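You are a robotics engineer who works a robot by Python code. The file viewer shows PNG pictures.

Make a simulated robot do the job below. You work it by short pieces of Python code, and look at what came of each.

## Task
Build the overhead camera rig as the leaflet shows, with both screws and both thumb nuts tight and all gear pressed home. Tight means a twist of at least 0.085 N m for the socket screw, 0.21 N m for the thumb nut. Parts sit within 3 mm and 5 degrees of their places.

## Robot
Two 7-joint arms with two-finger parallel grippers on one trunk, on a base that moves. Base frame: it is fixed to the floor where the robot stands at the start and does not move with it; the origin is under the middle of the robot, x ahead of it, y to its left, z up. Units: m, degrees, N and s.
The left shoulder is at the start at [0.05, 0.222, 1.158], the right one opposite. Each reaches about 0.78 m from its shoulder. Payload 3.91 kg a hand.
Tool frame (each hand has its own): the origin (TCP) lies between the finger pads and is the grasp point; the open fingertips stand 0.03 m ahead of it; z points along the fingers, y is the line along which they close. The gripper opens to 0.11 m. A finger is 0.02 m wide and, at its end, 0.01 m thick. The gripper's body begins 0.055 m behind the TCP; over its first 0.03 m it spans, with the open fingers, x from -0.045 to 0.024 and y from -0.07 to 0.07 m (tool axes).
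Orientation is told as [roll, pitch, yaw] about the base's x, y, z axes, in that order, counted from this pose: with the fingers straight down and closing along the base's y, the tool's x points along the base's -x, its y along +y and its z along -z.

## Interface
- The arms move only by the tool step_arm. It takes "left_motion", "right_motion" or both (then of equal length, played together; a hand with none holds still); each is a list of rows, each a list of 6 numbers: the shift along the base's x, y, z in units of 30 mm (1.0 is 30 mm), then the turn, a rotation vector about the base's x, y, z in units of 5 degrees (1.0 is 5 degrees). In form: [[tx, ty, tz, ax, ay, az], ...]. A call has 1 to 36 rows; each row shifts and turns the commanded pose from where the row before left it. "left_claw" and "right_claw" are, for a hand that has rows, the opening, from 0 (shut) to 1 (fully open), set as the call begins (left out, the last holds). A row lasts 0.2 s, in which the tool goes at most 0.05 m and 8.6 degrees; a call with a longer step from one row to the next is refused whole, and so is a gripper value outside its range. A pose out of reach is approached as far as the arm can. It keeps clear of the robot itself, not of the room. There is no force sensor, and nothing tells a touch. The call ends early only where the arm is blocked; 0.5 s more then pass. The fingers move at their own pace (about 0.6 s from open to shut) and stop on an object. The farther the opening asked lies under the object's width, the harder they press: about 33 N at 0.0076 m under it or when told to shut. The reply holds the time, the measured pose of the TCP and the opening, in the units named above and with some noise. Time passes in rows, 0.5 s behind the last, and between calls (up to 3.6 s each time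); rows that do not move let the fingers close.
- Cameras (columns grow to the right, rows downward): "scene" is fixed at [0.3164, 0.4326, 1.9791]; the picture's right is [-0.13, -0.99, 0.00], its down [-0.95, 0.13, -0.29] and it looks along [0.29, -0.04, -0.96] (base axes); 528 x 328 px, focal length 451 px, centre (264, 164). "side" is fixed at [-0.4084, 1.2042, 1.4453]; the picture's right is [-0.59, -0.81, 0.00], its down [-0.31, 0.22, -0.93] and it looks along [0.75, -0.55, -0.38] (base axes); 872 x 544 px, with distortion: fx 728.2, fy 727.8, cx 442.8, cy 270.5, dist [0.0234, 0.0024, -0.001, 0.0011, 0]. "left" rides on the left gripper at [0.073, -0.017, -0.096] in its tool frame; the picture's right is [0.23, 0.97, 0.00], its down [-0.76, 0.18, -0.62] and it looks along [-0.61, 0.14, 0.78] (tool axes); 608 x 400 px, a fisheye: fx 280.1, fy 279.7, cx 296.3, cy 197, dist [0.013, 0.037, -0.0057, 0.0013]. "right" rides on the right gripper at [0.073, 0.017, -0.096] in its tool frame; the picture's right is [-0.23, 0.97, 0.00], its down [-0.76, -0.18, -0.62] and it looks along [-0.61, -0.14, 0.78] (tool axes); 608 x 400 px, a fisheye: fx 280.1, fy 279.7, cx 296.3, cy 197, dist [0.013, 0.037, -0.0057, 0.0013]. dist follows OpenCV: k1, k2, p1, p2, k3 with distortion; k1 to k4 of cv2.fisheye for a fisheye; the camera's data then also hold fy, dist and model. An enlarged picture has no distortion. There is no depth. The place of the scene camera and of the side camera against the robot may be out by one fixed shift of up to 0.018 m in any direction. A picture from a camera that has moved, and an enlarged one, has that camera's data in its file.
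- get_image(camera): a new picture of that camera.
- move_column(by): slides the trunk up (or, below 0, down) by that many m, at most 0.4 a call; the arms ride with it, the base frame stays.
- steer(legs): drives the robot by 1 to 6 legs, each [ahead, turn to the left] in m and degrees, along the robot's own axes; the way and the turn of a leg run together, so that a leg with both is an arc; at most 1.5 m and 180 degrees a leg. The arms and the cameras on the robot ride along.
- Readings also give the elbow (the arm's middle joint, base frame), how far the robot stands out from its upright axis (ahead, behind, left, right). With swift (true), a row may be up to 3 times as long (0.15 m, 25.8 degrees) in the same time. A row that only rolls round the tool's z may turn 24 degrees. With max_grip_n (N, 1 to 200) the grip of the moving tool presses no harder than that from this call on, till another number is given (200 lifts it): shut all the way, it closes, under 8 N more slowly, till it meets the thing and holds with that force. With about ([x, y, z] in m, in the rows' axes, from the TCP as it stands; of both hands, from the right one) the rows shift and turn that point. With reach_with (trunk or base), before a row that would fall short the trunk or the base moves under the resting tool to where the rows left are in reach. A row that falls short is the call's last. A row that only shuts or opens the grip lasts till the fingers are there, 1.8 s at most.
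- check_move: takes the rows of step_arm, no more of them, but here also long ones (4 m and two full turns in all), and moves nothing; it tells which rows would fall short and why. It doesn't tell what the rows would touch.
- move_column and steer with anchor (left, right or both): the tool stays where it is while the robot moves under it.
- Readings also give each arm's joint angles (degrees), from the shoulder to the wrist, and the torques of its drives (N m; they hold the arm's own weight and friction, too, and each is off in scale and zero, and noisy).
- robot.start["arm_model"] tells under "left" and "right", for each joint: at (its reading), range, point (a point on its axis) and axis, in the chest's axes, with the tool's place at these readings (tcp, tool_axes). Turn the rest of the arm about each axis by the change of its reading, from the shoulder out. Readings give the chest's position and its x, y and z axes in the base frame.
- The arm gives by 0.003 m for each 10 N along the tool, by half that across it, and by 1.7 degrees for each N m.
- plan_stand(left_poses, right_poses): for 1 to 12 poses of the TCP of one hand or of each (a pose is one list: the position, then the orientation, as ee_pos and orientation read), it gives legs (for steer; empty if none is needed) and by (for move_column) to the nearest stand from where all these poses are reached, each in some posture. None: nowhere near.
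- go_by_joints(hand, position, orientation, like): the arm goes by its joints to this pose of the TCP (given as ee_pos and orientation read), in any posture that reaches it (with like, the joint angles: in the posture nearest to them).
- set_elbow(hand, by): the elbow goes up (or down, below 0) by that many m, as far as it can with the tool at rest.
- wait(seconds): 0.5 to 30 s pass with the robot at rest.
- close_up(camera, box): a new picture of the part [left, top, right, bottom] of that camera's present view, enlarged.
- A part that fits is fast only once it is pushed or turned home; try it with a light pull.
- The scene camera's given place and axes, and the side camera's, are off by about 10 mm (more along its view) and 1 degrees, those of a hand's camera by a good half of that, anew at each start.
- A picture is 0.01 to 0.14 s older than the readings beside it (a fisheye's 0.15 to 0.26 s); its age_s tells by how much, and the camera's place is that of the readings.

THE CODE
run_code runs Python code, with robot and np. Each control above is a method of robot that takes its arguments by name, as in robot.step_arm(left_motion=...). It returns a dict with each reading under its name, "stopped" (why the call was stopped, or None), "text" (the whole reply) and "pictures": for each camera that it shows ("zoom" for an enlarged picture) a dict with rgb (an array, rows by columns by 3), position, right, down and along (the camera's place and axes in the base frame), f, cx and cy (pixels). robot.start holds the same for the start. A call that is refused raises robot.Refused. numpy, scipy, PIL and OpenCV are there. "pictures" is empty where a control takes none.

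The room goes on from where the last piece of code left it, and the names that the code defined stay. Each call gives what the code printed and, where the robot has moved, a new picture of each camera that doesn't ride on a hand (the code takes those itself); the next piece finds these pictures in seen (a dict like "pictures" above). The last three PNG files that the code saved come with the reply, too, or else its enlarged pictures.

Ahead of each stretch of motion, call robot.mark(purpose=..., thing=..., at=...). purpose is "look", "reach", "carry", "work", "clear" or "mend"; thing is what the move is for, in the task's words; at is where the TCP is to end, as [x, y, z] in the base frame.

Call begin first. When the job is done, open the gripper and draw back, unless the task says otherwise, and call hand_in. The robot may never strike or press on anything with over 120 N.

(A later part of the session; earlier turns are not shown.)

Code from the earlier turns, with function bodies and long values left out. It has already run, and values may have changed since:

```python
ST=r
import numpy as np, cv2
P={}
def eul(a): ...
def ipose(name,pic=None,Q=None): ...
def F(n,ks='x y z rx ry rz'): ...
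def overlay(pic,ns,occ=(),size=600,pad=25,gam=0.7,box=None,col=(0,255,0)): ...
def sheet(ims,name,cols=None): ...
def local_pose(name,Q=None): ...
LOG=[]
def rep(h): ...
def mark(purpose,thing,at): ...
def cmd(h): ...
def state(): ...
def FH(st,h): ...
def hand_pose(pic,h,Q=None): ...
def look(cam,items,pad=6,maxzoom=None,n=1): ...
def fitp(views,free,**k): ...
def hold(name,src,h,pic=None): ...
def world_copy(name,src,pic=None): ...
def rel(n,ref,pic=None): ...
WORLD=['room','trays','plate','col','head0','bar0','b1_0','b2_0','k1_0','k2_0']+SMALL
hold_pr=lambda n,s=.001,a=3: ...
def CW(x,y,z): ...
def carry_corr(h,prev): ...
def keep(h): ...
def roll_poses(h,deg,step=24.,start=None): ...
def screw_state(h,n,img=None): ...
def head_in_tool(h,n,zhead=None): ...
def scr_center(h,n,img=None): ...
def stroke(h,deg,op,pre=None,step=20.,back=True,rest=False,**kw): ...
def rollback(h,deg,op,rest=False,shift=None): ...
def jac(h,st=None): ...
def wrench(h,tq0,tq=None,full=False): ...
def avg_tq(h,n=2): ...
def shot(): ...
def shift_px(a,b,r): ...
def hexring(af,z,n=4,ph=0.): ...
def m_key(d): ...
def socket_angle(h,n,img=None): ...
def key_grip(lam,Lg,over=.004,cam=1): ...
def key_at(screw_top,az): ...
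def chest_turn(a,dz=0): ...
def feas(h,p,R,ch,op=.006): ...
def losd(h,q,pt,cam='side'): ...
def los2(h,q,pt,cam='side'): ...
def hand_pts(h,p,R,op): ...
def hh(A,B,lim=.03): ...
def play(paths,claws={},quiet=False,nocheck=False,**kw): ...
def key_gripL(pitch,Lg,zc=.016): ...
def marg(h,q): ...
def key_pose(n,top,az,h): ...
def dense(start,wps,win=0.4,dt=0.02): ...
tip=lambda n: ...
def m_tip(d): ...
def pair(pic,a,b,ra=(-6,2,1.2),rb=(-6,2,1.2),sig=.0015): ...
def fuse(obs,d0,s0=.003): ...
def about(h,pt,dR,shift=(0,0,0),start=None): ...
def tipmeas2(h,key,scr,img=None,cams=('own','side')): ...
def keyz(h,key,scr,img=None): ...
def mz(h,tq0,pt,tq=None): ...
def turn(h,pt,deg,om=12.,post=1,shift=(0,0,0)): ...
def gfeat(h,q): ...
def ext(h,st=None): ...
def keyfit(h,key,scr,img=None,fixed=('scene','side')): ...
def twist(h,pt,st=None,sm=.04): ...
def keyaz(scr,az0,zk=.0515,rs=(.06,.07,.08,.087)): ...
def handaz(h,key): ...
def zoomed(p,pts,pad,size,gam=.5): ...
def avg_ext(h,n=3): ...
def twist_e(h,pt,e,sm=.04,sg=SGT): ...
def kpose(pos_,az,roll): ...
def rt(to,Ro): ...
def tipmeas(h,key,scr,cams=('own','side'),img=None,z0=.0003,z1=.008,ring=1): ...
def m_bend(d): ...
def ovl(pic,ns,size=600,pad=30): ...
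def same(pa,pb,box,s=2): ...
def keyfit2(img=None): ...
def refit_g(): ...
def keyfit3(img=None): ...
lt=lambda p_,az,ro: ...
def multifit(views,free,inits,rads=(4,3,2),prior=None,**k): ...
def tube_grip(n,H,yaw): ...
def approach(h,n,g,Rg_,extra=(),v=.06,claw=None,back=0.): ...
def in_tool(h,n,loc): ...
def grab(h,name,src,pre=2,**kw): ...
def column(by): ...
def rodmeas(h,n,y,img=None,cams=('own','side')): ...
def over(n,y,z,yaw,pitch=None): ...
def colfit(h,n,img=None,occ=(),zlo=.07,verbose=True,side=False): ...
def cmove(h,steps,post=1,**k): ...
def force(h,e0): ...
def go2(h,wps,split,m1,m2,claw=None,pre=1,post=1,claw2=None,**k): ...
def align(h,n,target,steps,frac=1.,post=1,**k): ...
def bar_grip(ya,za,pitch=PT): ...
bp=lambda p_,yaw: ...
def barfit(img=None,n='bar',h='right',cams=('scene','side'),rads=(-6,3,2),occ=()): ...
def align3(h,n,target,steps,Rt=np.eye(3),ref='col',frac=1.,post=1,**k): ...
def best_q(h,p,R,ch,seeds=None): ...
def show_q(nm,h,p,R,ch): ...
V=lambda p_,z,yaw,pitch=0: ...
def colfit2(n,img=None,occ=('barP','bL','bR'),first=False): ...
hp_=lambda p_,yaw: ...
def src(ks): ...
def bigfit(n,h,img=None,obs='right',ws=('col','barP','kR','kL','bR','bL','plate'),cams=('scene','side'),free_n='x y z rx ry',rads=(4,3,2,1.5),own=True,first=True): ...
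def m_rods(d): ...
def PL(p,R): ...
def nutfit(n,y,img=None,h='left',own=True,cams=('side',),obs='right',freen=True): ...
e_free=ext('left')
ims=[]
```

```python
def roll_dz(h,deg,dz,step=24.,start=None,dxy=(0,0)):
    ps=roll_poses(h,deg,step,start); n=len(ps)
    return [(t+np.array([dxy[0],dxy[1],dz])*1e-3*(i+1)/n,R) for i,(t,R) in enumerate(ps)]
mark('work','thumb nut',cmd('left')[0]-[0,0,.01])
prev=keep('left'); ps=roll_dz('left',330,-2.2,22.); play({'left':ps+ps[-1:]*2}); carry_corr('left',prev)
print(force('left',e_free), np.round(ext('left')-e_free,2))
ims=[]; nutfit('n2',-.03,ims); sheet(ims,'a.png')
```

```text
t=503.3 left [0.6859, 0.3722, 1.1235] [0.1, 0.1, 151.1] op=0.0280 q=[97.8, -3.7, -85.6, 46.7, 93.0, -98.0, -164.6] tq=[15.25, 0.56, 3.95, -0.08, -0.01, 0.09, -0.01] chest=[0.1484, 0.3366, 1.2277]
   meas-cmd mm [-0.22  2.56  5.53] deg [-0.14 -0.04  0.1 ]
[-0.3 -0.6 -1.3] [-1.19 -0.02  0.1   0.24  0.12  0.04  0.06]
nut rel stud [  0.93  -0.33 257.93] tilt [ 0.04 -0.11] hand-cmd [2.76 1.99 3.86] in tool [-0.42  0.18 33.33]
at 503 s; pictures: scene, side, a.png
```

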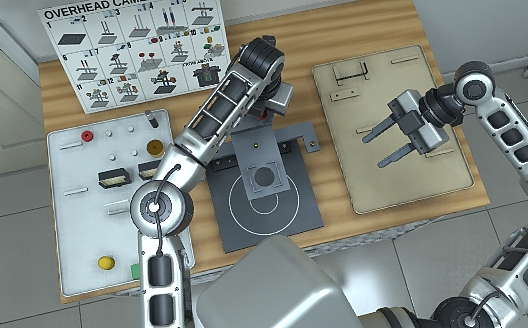

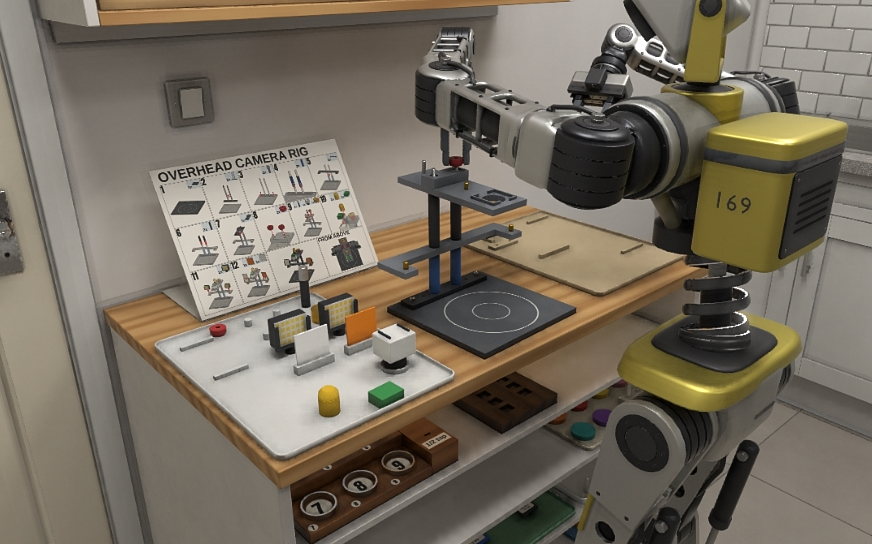

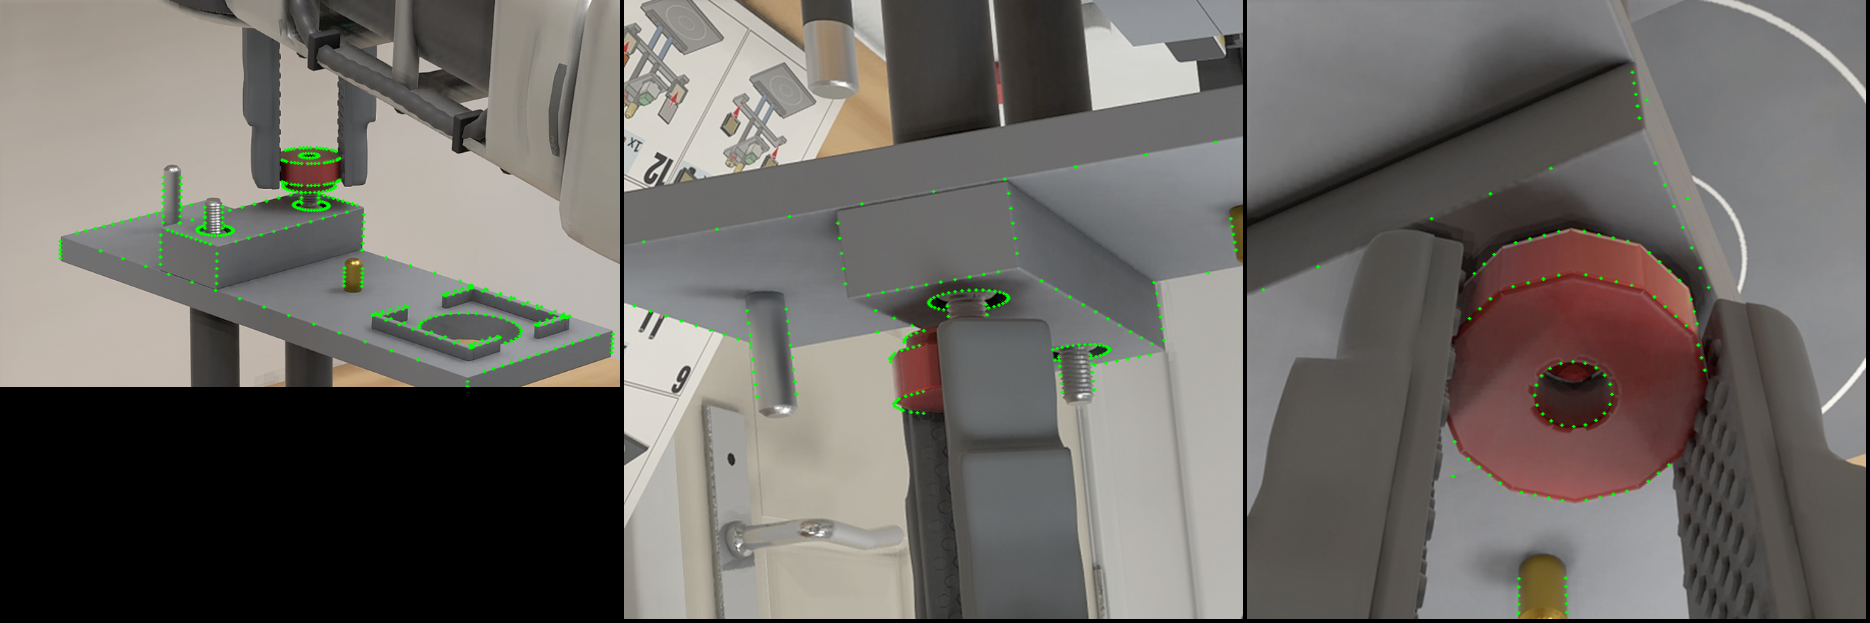

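```python
world_copy('nR','n2')
prev=keep('left'); ps=roll_dz('left',-330,0.,24.,dxy=(-.6,.2)); play({'left':[cmd('left')]+ps+ps[-1:]},{'left':.040}); carry_corr('left',prev)
def freenut(n,y,img=None,h='left',cams=('side',),obs='right',rot=True):
    """nut standing on its stud (world instance n); also fits the hand from its own camera"""
    S=state(); occ=[x for x in WORLD if x not in('room','trays',n)]+[n]; ws=['col','barP','kR','kL','bR','bL','plate']
    if obs:
        p=look(obs,['headP','barP'],pad=8,n=2); fitp([(p,ws+['headP'])],FH(S,obs),rads=(-6,3,2),occ=occ,verbose=False)
    pts=[n]+[CW(x,y+dy,z) for x in(-.02,.02) for dy in(-.02,.02) for z in(.24,.27)]
    views=[(look(c,pts,pad=6,n=2),[n,'col','headP']) for c in tuple(cams)+((obs,) if obs else ())]
    views.append((look(h,pts,pad=10,n=2),[n,'col','headP']))
    pr={k:(P[k],.002) for k in FH(S,h)[:3]}; c=CW(0,y,.255); pr.update({n+'.x':(c[0],.0003),n+'.y':(c[1],.0003),n+'.z':(P[n+'.z'],.002),n+'.rx':(P[n+'.rx'],1.),n+'.ry':(P[n+'.ry'],1.),n+'.rz':(P[n+'.rz'],15.)})
    fitp(views,FH(S,h)[:3]+F(n,'z'),rads=(-7,4),occ=occ,prior=pr,verbose=False)
    fitp(views,FH(S,h)+F(n),rads=(4,3,2,1.5),occ=occ,prior=pr,verbose=False)
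    r,a=rel(n,'col'); tilt=np.degrees((ipose('col')[1].T@ipose(n)[1][:,2])[:2])
    t,R=hand_pose(None,h); ang=np.degrees(np.arctan2(R[:,1]@ipose(n)[1][:,1],R[:,1]@ipose(n)[1][:,0])); ang=(ang+15)%30-15
    print('nut rel stud',np.round(r-[0,y*1000,0],2),'tilt',np.round(tilt,2),'in tool',np.round(in_tool(h,n,(0,0,0)),2),'flat err',round(ang,1),'nut-TCP world',np.round((ipose(n)[0]-t)*1000,2))
    if img is not None: img+=[overlay(p,ns,size=620,occ=occ,box=(0,0,p['rgb'].shape[1],p['rgb'].shape[0])) for p,ns in views]
    return r
ims=[]; freenut('nR',-.03,ims); sheet(ims,'a.png')
```

```text
t=507.2 left [0.6845, 0.3708, 1.1199] [-0.2, 0.0, 121.1] op=0.0397 q=[98.1, -3.5, -88.0, 47.2, 94.8, -96.4, 165.7] tq=[15.21, 0.71, 3.82, -0.4, 0.01, 0.02, -0.07] chest=[0.1482, 0.3361, 1.2318]
   meas-cmd mm [-1.02  0.96  1.93] deg [ 0.1  -0.17  0.1 ]
nut rel stud [  0.37  -0.34 256.92] tilt [0.6  0.03] in tool [-1.32  0.6  36.3 ] flat err 1.0 nut-TCP world [ -1.1    0.88 -36.3 ]
at 507 s; pictures: scene, side, a.png
```

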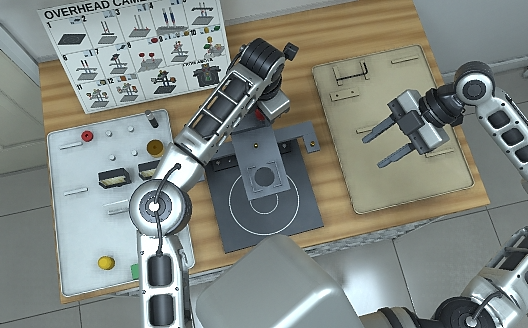

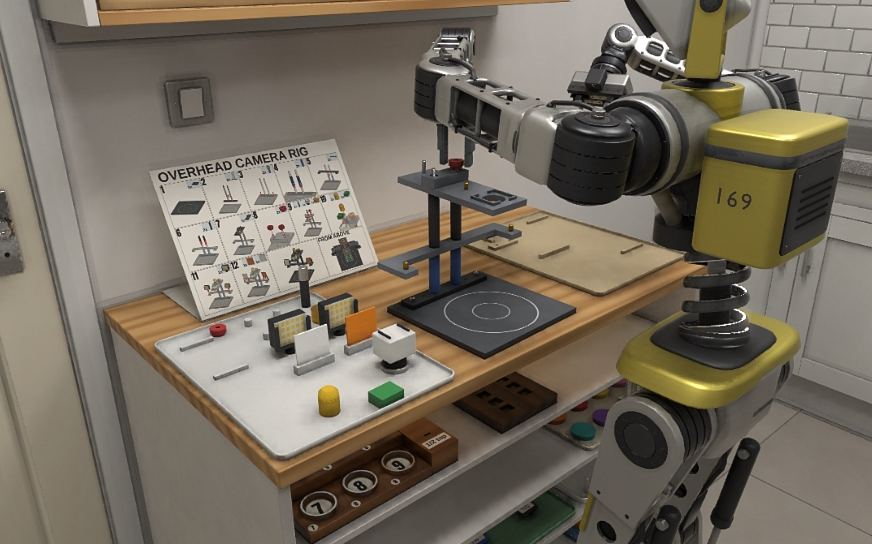

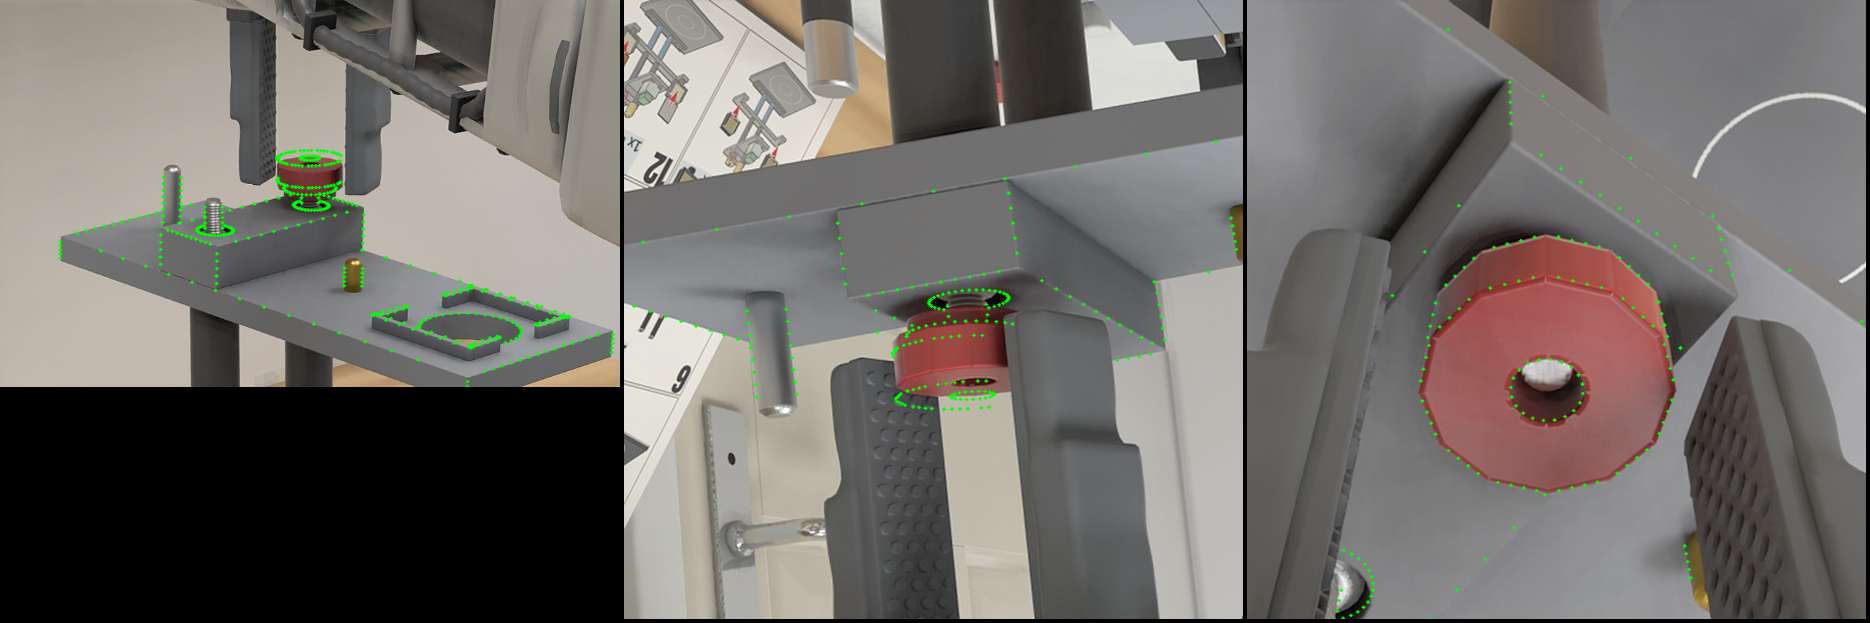

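```python
P['nR.z']-=.0035; P['nR.rx']=0;P['nR.ry']=0; 
for k in FH(state(),'left'): print(k,P[k])
S=state(); 
for k,v in zip(FH(S,'left'),[.003,.001,.001,0,0,0]): P[k]=v
ims=[]; freenut('nR',-.03,ims); sheet(ims,'a.png')
```

```text
h287left.x 0.0026191235110787528
h287left.y -0.0006507413559606947
h287left.z 0.0038252412660150547
h287left.rx 0.0013554659903416114
h287left.ry 0.012968501276438978
h287left.rz 0.07603486709052039
nut rel stud [  0.03   0.01 254.04] tilt [0.64 0.03] in tool [-1.29  0.62 36.22] flat err 0.8 nut-TCP world [ -1.07   0.84 -36.22]
at 507 s; pictures: a.png
```

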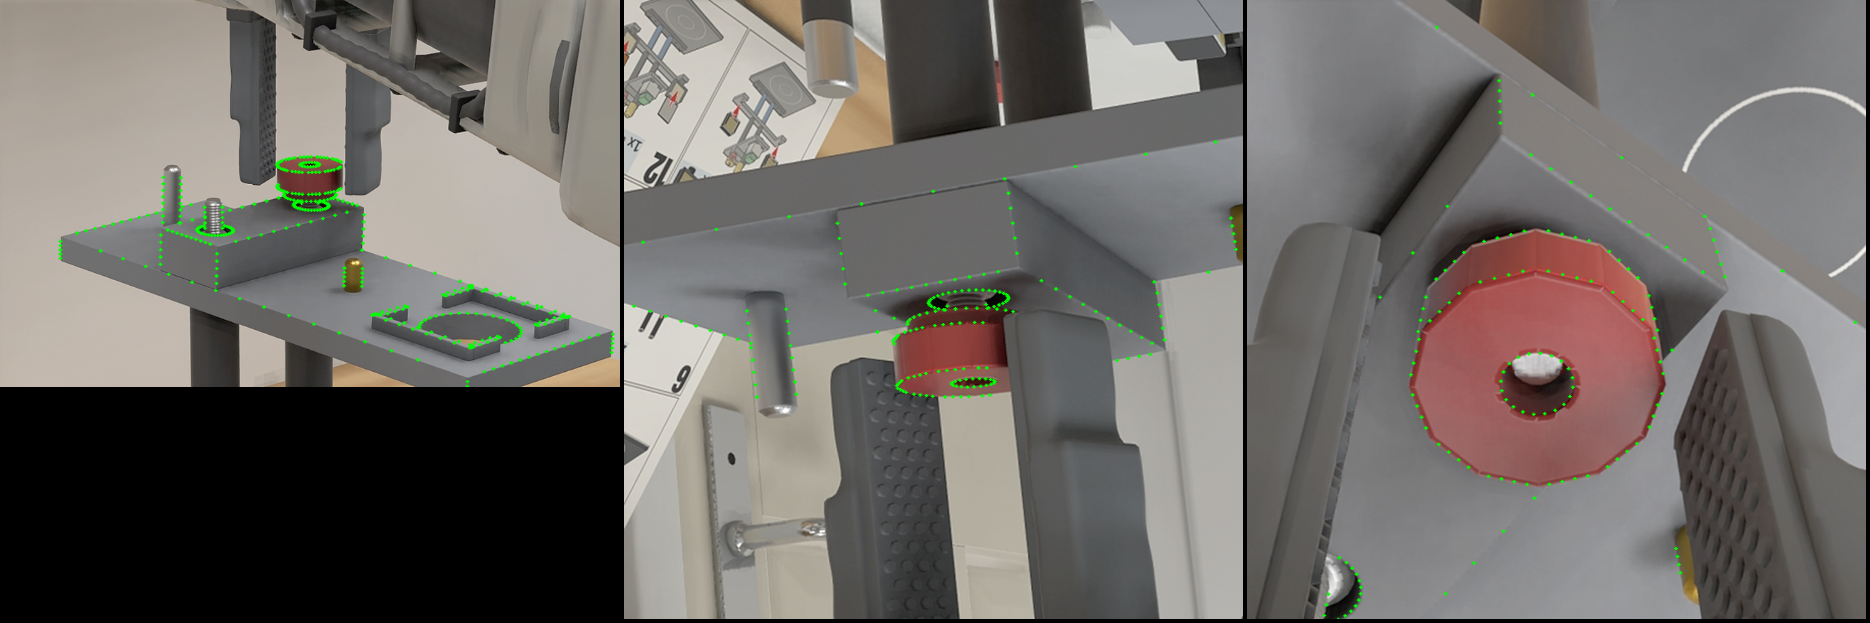

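```python
def nutstroke(n,y,shift,dz=-1.6,deg=330,back=True,h='left',op=.040,dzb=0.):
    t,R=cmd(h); p1=(t+np.array(shift)*1e-3,R); prev=keep(h)
    pre=[p1] if np.linalg.norm(shift)>.3 else []
    ps=roll_dz(h,deg,dz,22.,start=p1)
    e0=ext(h)
    play({h:pre+[p1]+ps},{h:0.},quiet=True); e1=ext(h); print('end of stroke: op %.4f'%ST[h+'_opening'],'ext',np.round(e1-e0,2),'q7',ST[h+'_joint angles'][6])
    P[n+'.z']+=-.00125*deg/360
    if back:
        ps=roll_dz(h,-deg,dzb,24.); play({h:[cmd(h)]+ps+ps[-1:]},{h:op},quiet=True)
    carry_corr(h,prev)
nutstroke('nR',-.03,(-1.0,.8,-3.0))
ims=[]; freenut('nR',-.03,ims); sheet(ims,'a.png')
```

```text
end of stroke: op 0.0278 ext [-1.66 -0.68 -1.3   0.02  0.15 -0.99 -0.04] q7 -164.2
nut rel stud [ -0.07  -0.19 252.94] tilt [0.71 0.03] in tool [ 0.22 -0.46 33.68] flat err -4.8 nut-TCP world [  0.48   0.09 -33.68]
at 515 s; pictures: scene, side, a.png
```

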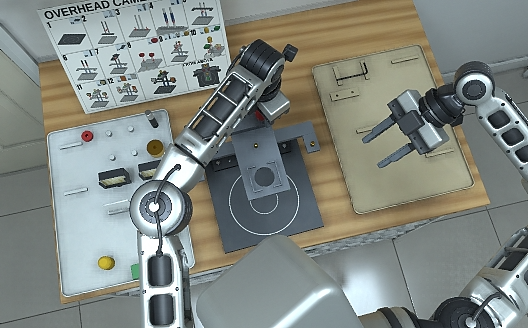

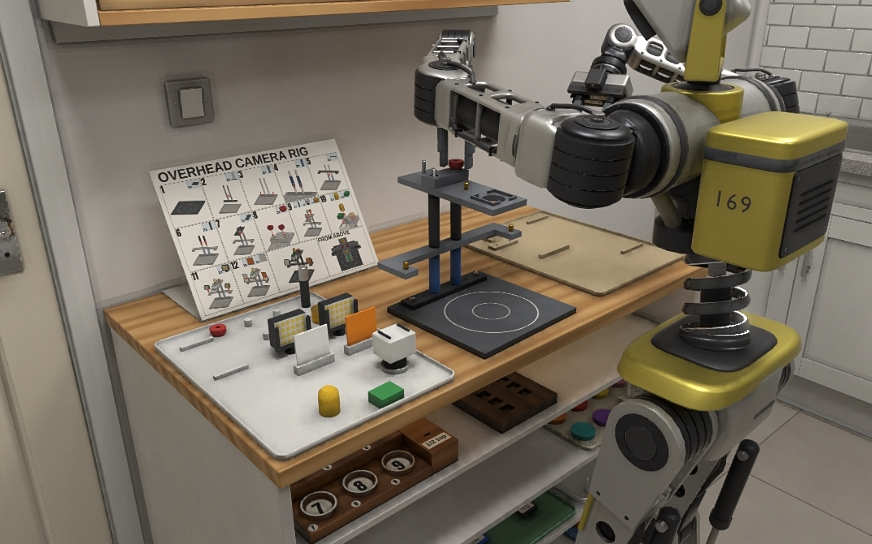

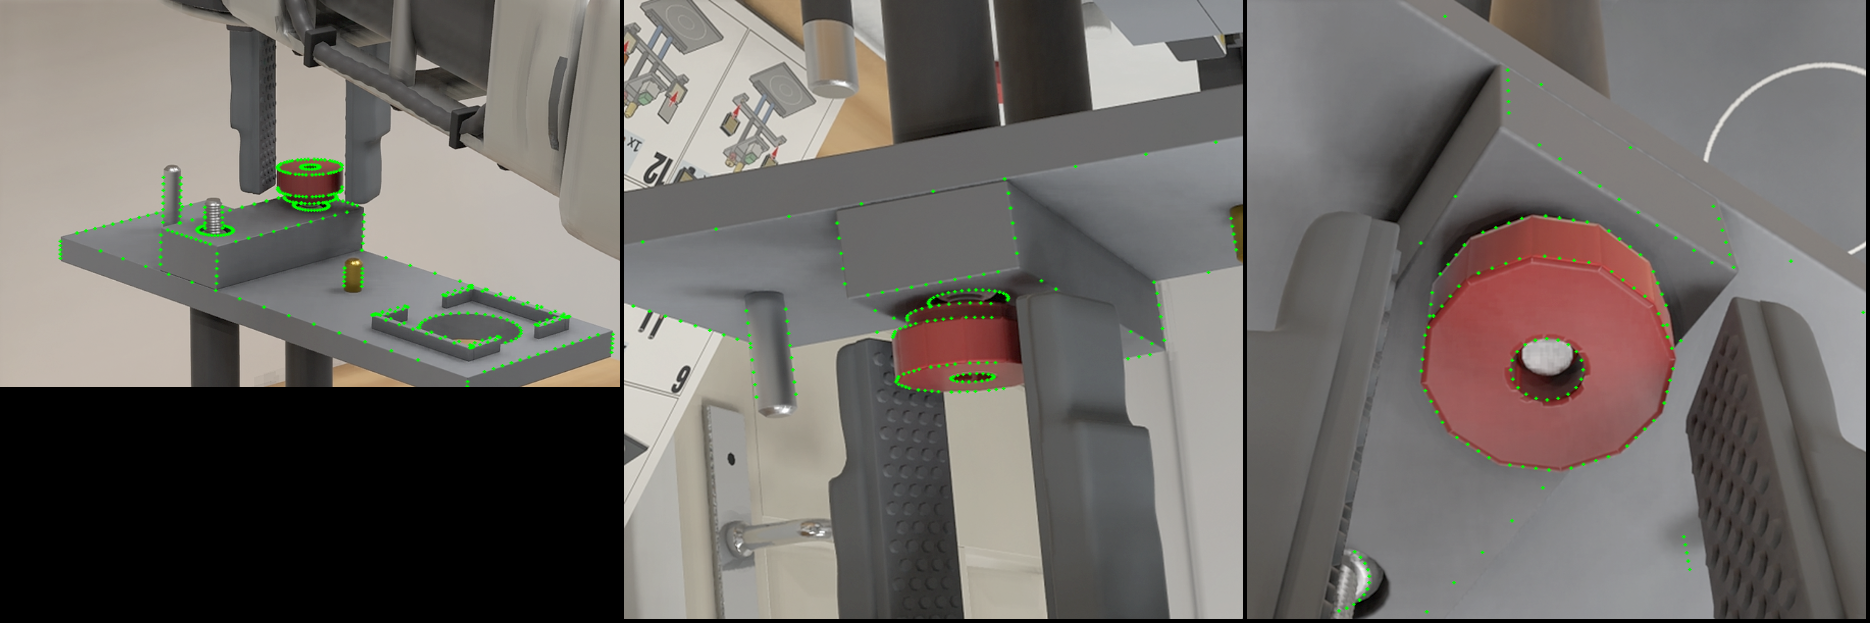

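```python
def nshift(n,h='left',zt=33.3,f=.7):
    t,R=hand_pose(None,h); d=(ipose(n)[0]-t)*1000; return (d[0]*f,d[1]*f,d[2]+zt)
ims=[]
for i in range(2):
    sh=nshift('nR'); print(np.round(sh,2))
    nutstroke('nR',-.03,sh,dz=-1.3)
    r=freenut('nR',-.03,ims)
    if abs(r[2]-(252.94-1.146*(i+1)))>.6: print('unexpected'); break
sheet(ims,'a.png',cols=3)
```

```text
[ 0.34  0.06 -0.38]
end of stroke: op 0.0273 ext [-1.48  1.76 -0.7  -0.11  0.04 -0.41 -0.01] q7 -164.3
nut rel stud [ -0.07  -0.38 251.85] tilt [0.6  0.14] in tool [ 0.39  1.09 31.69] flat err -8.9 nut-TCP world [ -0.7   -0.92 -31.69]
[-0.49 -0.64  1.61]
end of stroke: op 0.0278 ext [ 3.01  0.58  1.38 -0.44  0.16  0.06  0.07] q7 -164.1
nut rel stud [ -0.12  -0.13 250.72] tilt [ 0.7  -0.08] in tool [-0.19 -0.64 34.39] flat err -13.8 nut-TCP world [  0.33   0.43 -34.39]
at 530 s; pictures: scene, side, a.png
```

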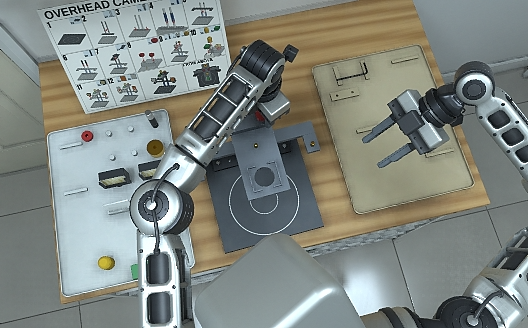

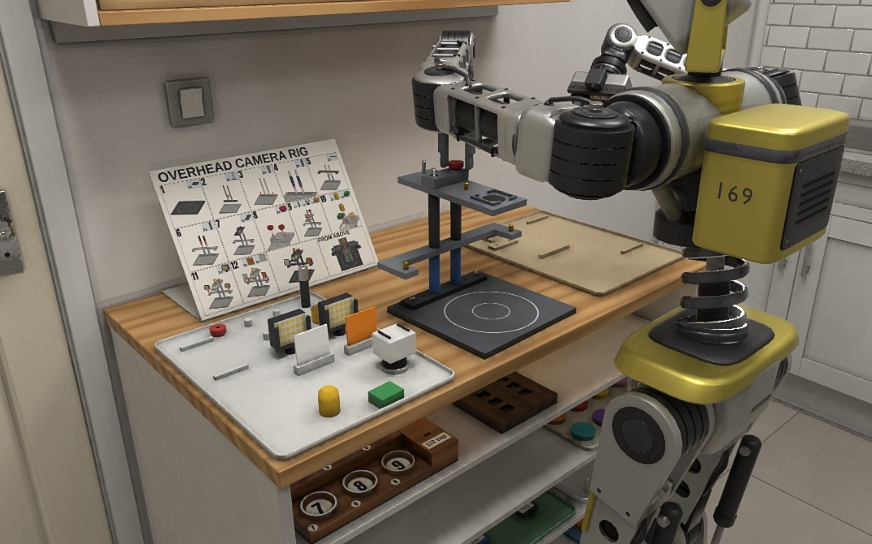

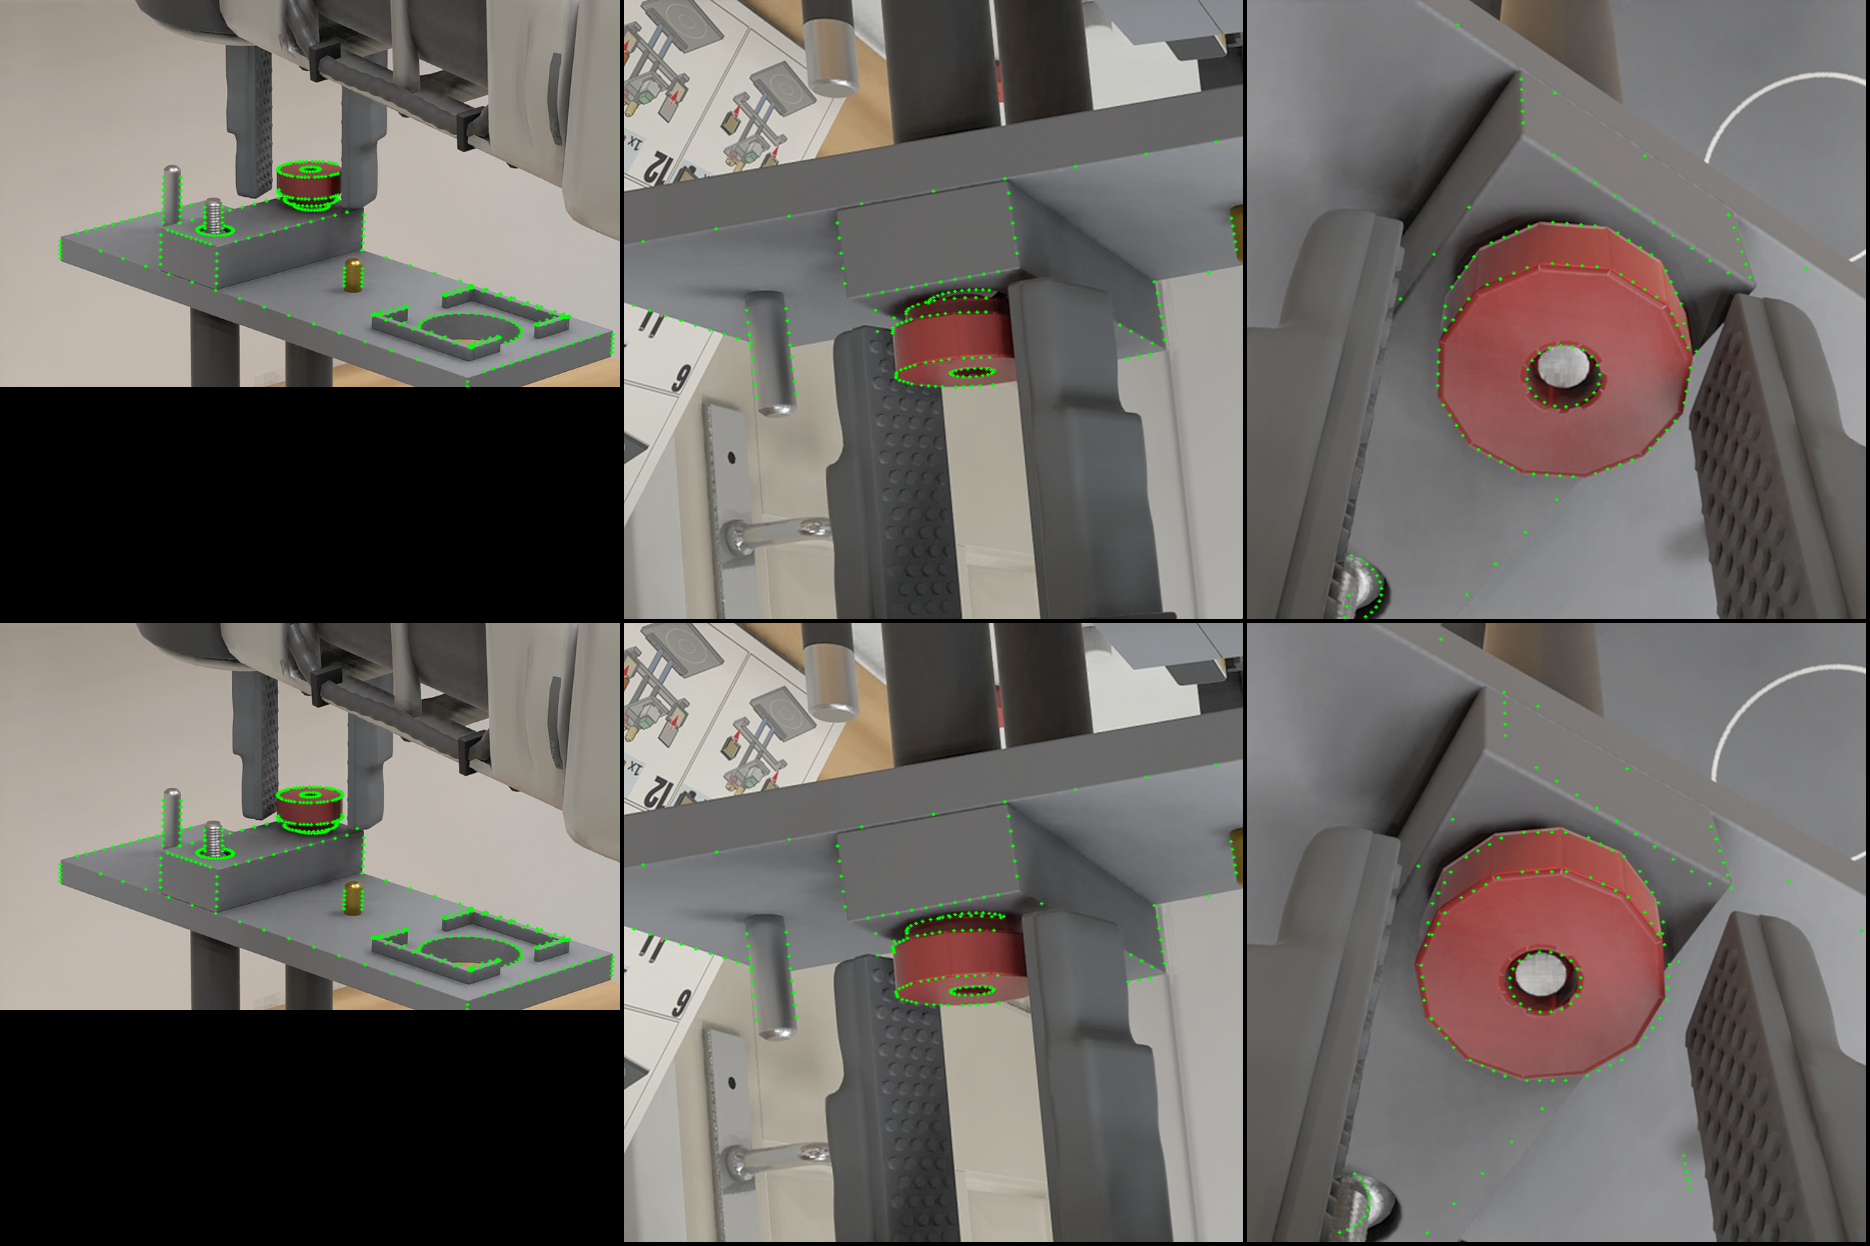

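```python
rep('left'); rep('right'); print([x for x in LOG[-1]['text'].split('\n') if 'robot x' in x or 'travel' in x or 'axes' in x])
def nutown(n,h='left',img=None):
    """hand against the standing nut from its own camera, trying every facet phase"""
    S=state(); p=look(h,[n],pad=25,n=2); occ=[n]
    fr=FH(S,h)[:3]+F(n,'rz')
    multifit([(p,[n])],fr,[{n+'.rz':a} for a in(-15,-10,-5,0,5,10)],rads=(-8,4,3,2),prior={k:(P[k],.002) for k in FH(S,h)[:3]},occ=occ)
    t,R=hand_pose(None,h); ang=np.degrees(np.arctan2(R[:,1]@ipose(n)[1][:,1],R[:,1]@ipose(n)[1][:,0])); ang=(ang+15)%30-15
    print('in tool',np.round(in_tool(h,n,(0,0,0)),2),'flat err',round(ang,1),'nut-TCP world',np.round((ipose(n)[0]-t)*1000,2))
    if img is not None: img.append(overlay(p,[n],size=500,pad=40))
    return ang
ims=[]; nutown('nR',img=ims); sheet(ims,'a.png')
```

```text
t=530.0 left [0.6848, 0.3706, 1.1151] [0.2, 0.0, 121.0] op=0.0395 q=[93.9, -3.4, -81.7, 48.1, 87.6, -98.7, 166.3] tq=[15.02, -0.61, 4.16, -0.03, 0.02, 0.07, -0.06] chest=[0.1482, 0.3359, 1.2392]
   meas-cmd mm [0.43 0.54 3.1 ] deg [-0.1   0.17  0.  ]
t=530.0 right [0.5632, 0.153, 1.1625] [-0.1, -44.9, 110.2] op=0.0457 q=[67.6, 65.5, -50.6, 101.4, 126.6, -92.1, -63.3] tq=[8.91, 2.83, 5.51, 0.33, 0.65, 0.26, -0.01] chest=[0.1482, 0.3359, 1.2392]
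   meas-cmd mm [3.2 3.  2.5] deg [-0.07 -0.1   0.13]
['trunk travel left (down, up): [-0.479, 0.003]', 'robot x, y, heading: [0.1507, 0.3324, 6.2]', 'chest axes: [[0.9935, 0.1138, 0.0], [-0.1138, 0.9935, 0.0], [0.0, 0.0, 1.0]]']
best score 59 of 93 {'nR.rz': -15}
in tool [ 0.03 -1.28 34.26] flat err 10.7 nut-TCP world [  1.     0.58 -34.26]
at 530 s; pictures: a.png
```

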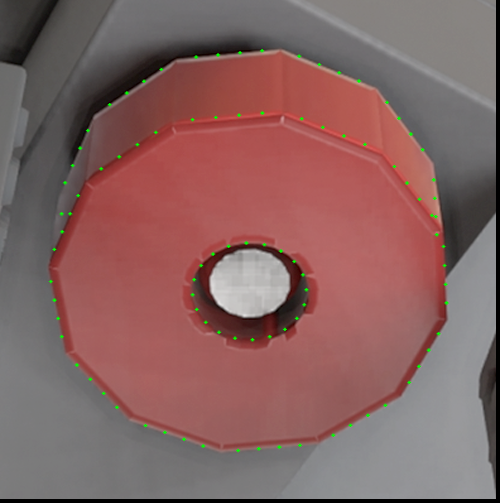

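```python
sh=nshift('nR'); print(np.round(sh,2))
nutstroke('nR',-.03,sh,dz=-1.1)
ims=[]; nutown('nR'); r=freenut('nR',-.03,ims); nutown('nR',img=ims)
def headfit(img=None,obs='right',cams=('side',)):
    S=state(); occ=[x for x in WORLD if x not in('room','trays')]; ws=['col','barP','kR','kL','bR','bL','plate']; views=[(look(c,['headP'],pad=8,n=2),['headP']) for c in cams]; fr=F('headP')
    if obs:
        p=look(obs,['headP','barP'],pad=8,n=2); fitp([(p,ws)],FH(S,obs),rads=(-6,3,2),occ=occ,verbose=False); views.append((p,ws+['headP'])); fr=fr+FH(S,obs)
    fitp(views,fr,rads=(8,5,3,2,1.5),prior=hold_pr('headP',.001,2),occ=occ,verbose=False); print('head',rel('headP','col'))
    if img is not None: img+=[overlay(p,['headP'],size=620,occ=occ) for p,_ in views]
headfit(ims); sheet(ims,'a.png',cols=3)
```

```text
[ 0.7   0.4  -0.96]
end of stroke: op 0.0279 ext [-0.2   1.17 -0.52 -0.41 -0.06 -0.53 -0.04] q7 -164.3
best score 54 of 93 {'nR.rz': 5}
in tool [ 0.73  0.73 32.45] flat err 10.0 nut-TCP world [ -0.18  -0.86 -32.45]
nut rel stud [ -0.08  -0.15 249.47] tilt [ 0.82 -0.49] in tool [ 0.49  0.81 33.02] flat err 10.1 nut-TCP world [ -0.4   -0.64 -33.02]
best score 57 of 92 {'nR.rz': -10}
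in tool [ 0.66  0.75 32.56] flat err 10.1 nut-TCP world [ -0.26  -0.76 -32.57]
head (array([  0.0589,  -0.231 , 217.0107]), array([ 0.0956, -0.9593, -0.0971]))
at 538 s; pictures: scene, side, a.png
```

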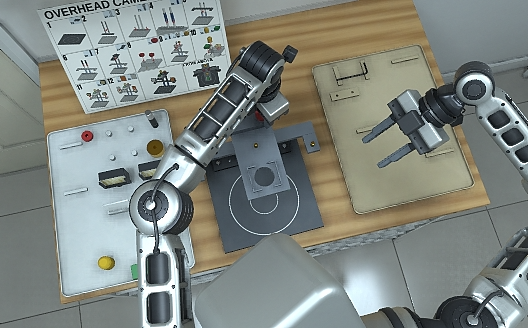

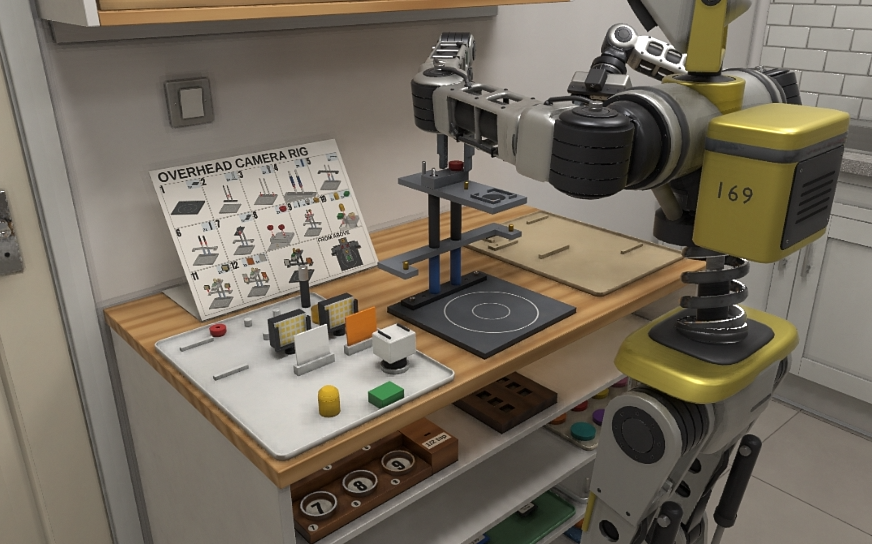

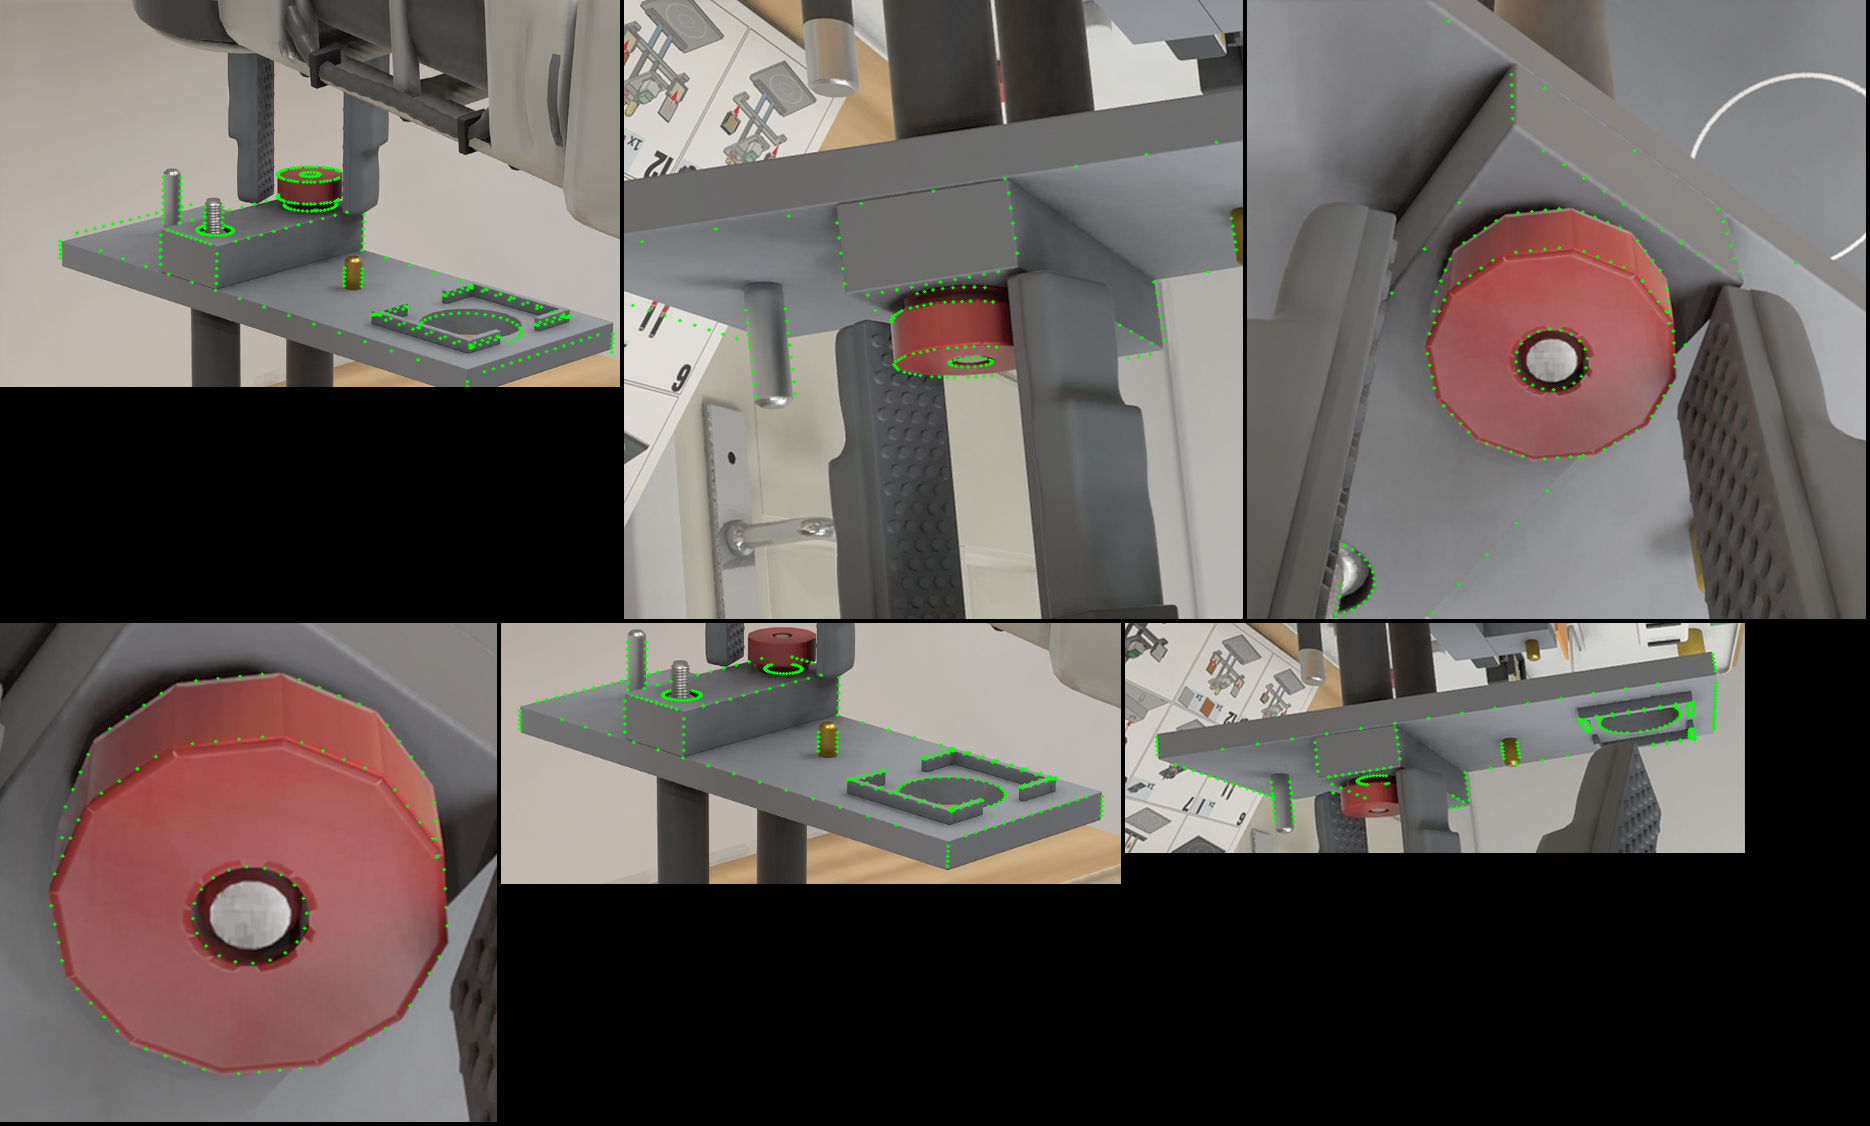

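```python
sh=np.array(nshift('nR',zt=33.0)); print(np.round(sh,2))
t,R=cmd('left'); p1=(t+sh*1e-3,R@eul((0,0,10))); prev=keep('left')
play({'left':[p1]},quiet=True); e0=ext('left'); print(np.round(e0,2))
ps=roll_dz('left',80,-.3,16.); play({'left':[cmd('left')]+ps},{'left':0.}); carry_corr('left',prev)
print(np.round(ext('left')-e0,2))
ims=[]; headfit(ims); sheet(ims,'a.png')
```

```text
[-0.18 -0.53  0.43]
[-0.64  0.15 -0.44  0.2  -0.41 -0.76 -0.03]
t=540.4 left [0.6877, 0.3711, 1.1129] [-0.1, 0.1, 30.7] op=0.0274 q=[94.9, -3.7, -83.0, 47.0, 89.1, -98.1, 75.2] tq=[15.21, -1.67, 4.28, 0.64, 0.43, 0.22, -0.09] chest=[0.1481, 0.3355, 1.2336]
   meas-cmd mm [2.81 1.17 2.84] deg [-0.14  0.03 -0.3 ]
[ 0.58 -2.11  0.44  0.63  0.32  0.77  0.  ]
head (array([  0.2556,  -0.2652, 216.9013]), array([ 0.0888, -0.1303, -0.1993]))
at 540 s; pictures: scene, side, a.png
```

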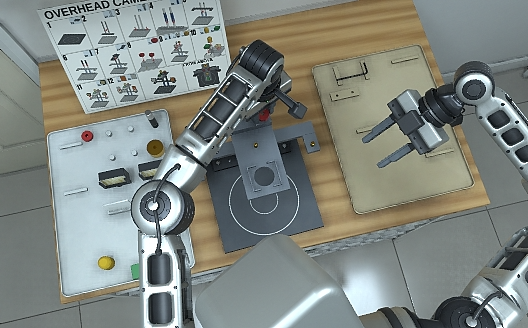

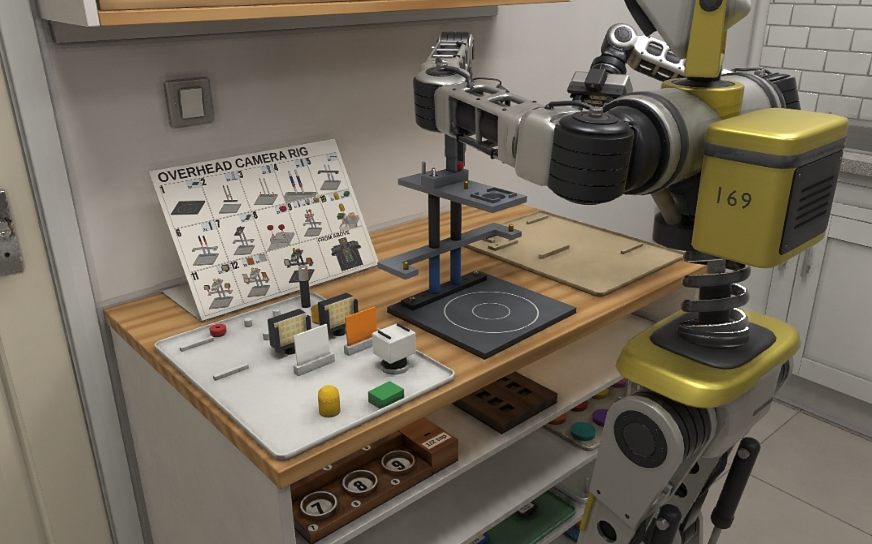

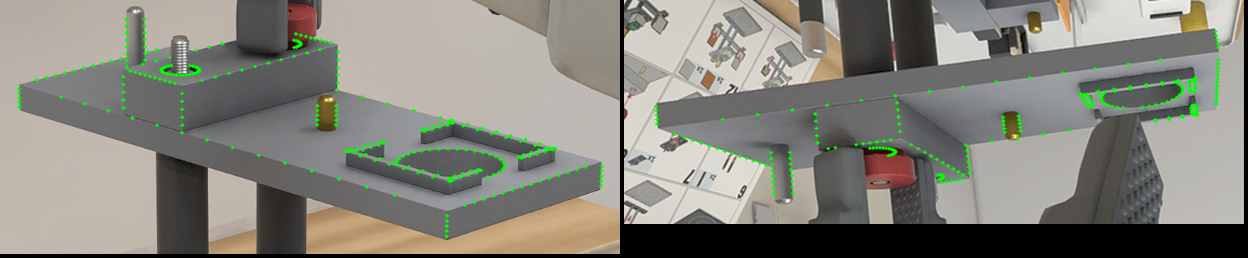

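```python
hold('nH','nR','left')
def held_angle(n='nH',h='left',img=None,first=False):
    S=state(); p=look(h,[n],pad=25,n=2)
    multifit([(p,[n])],F(n,'x y z rz'),[{n+'.rz':a} for a in((-15,-10,-5,0,5,10) if first else (-5,0,5))],rads=(-8,4,3,2),prior={n+'.'+k:(P[n+'.'+k],.001) for k in 'xyz'},occ=[n])
    Rl=local_pose(n)[1]; ang=np.degrees(np.arctan2(Rl[1,1],Rl[1,0])); ang=(ang+15)%30-15
    if img is not None: img.append(overlay(p,[n],size=420,pad=40))
    return round(ang,1),np.round(local_pose(n)[0]*1000,2)
ims=[]; print(held_angle(img=ims,first=True))
def tight(deg,h='left'):
    prev=keep(h); ps=roll_dz(h,deg,0,10.); play({h:ps},quiet=True); carry_corr(h,prev); e=ext(h)
    print('turned',deg,'q7',ST[h+'_joint angles'][6],'tq7',ST[h+'_joint torques'][6],'ext',np.round(e,2),'op',ST[h+'_opening']); return e[6]
for i in range(3):
    e=tight(15)
    if e<-.12: break
print(held_angle(img=ims)); sheet(ims,'a.png')
```

```text
best score 43 of 69 {'nH.rz': -15}
(np.float64(1.4), array([ 0.33,  0.27, 33.29]))
turned 15 q7 60.6 tq7 -0.17 ext [-0.85 -0.9  -0.7   1.23  0.18 -0.52 -0.11] op 0.0274
turned 15 q7 45.7 tq7 -0.2 ext [-0.7  -1.15 -0.18  0.88  0.38 -0.89 -0.14] op 0.0274
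best score 42 of 69 {'nH.rz': -5}
(np.float64(1.1), array([ 0.3 ,  0.3 , 33.33]))
at 542 s; pictures: scene, side, a.png
```

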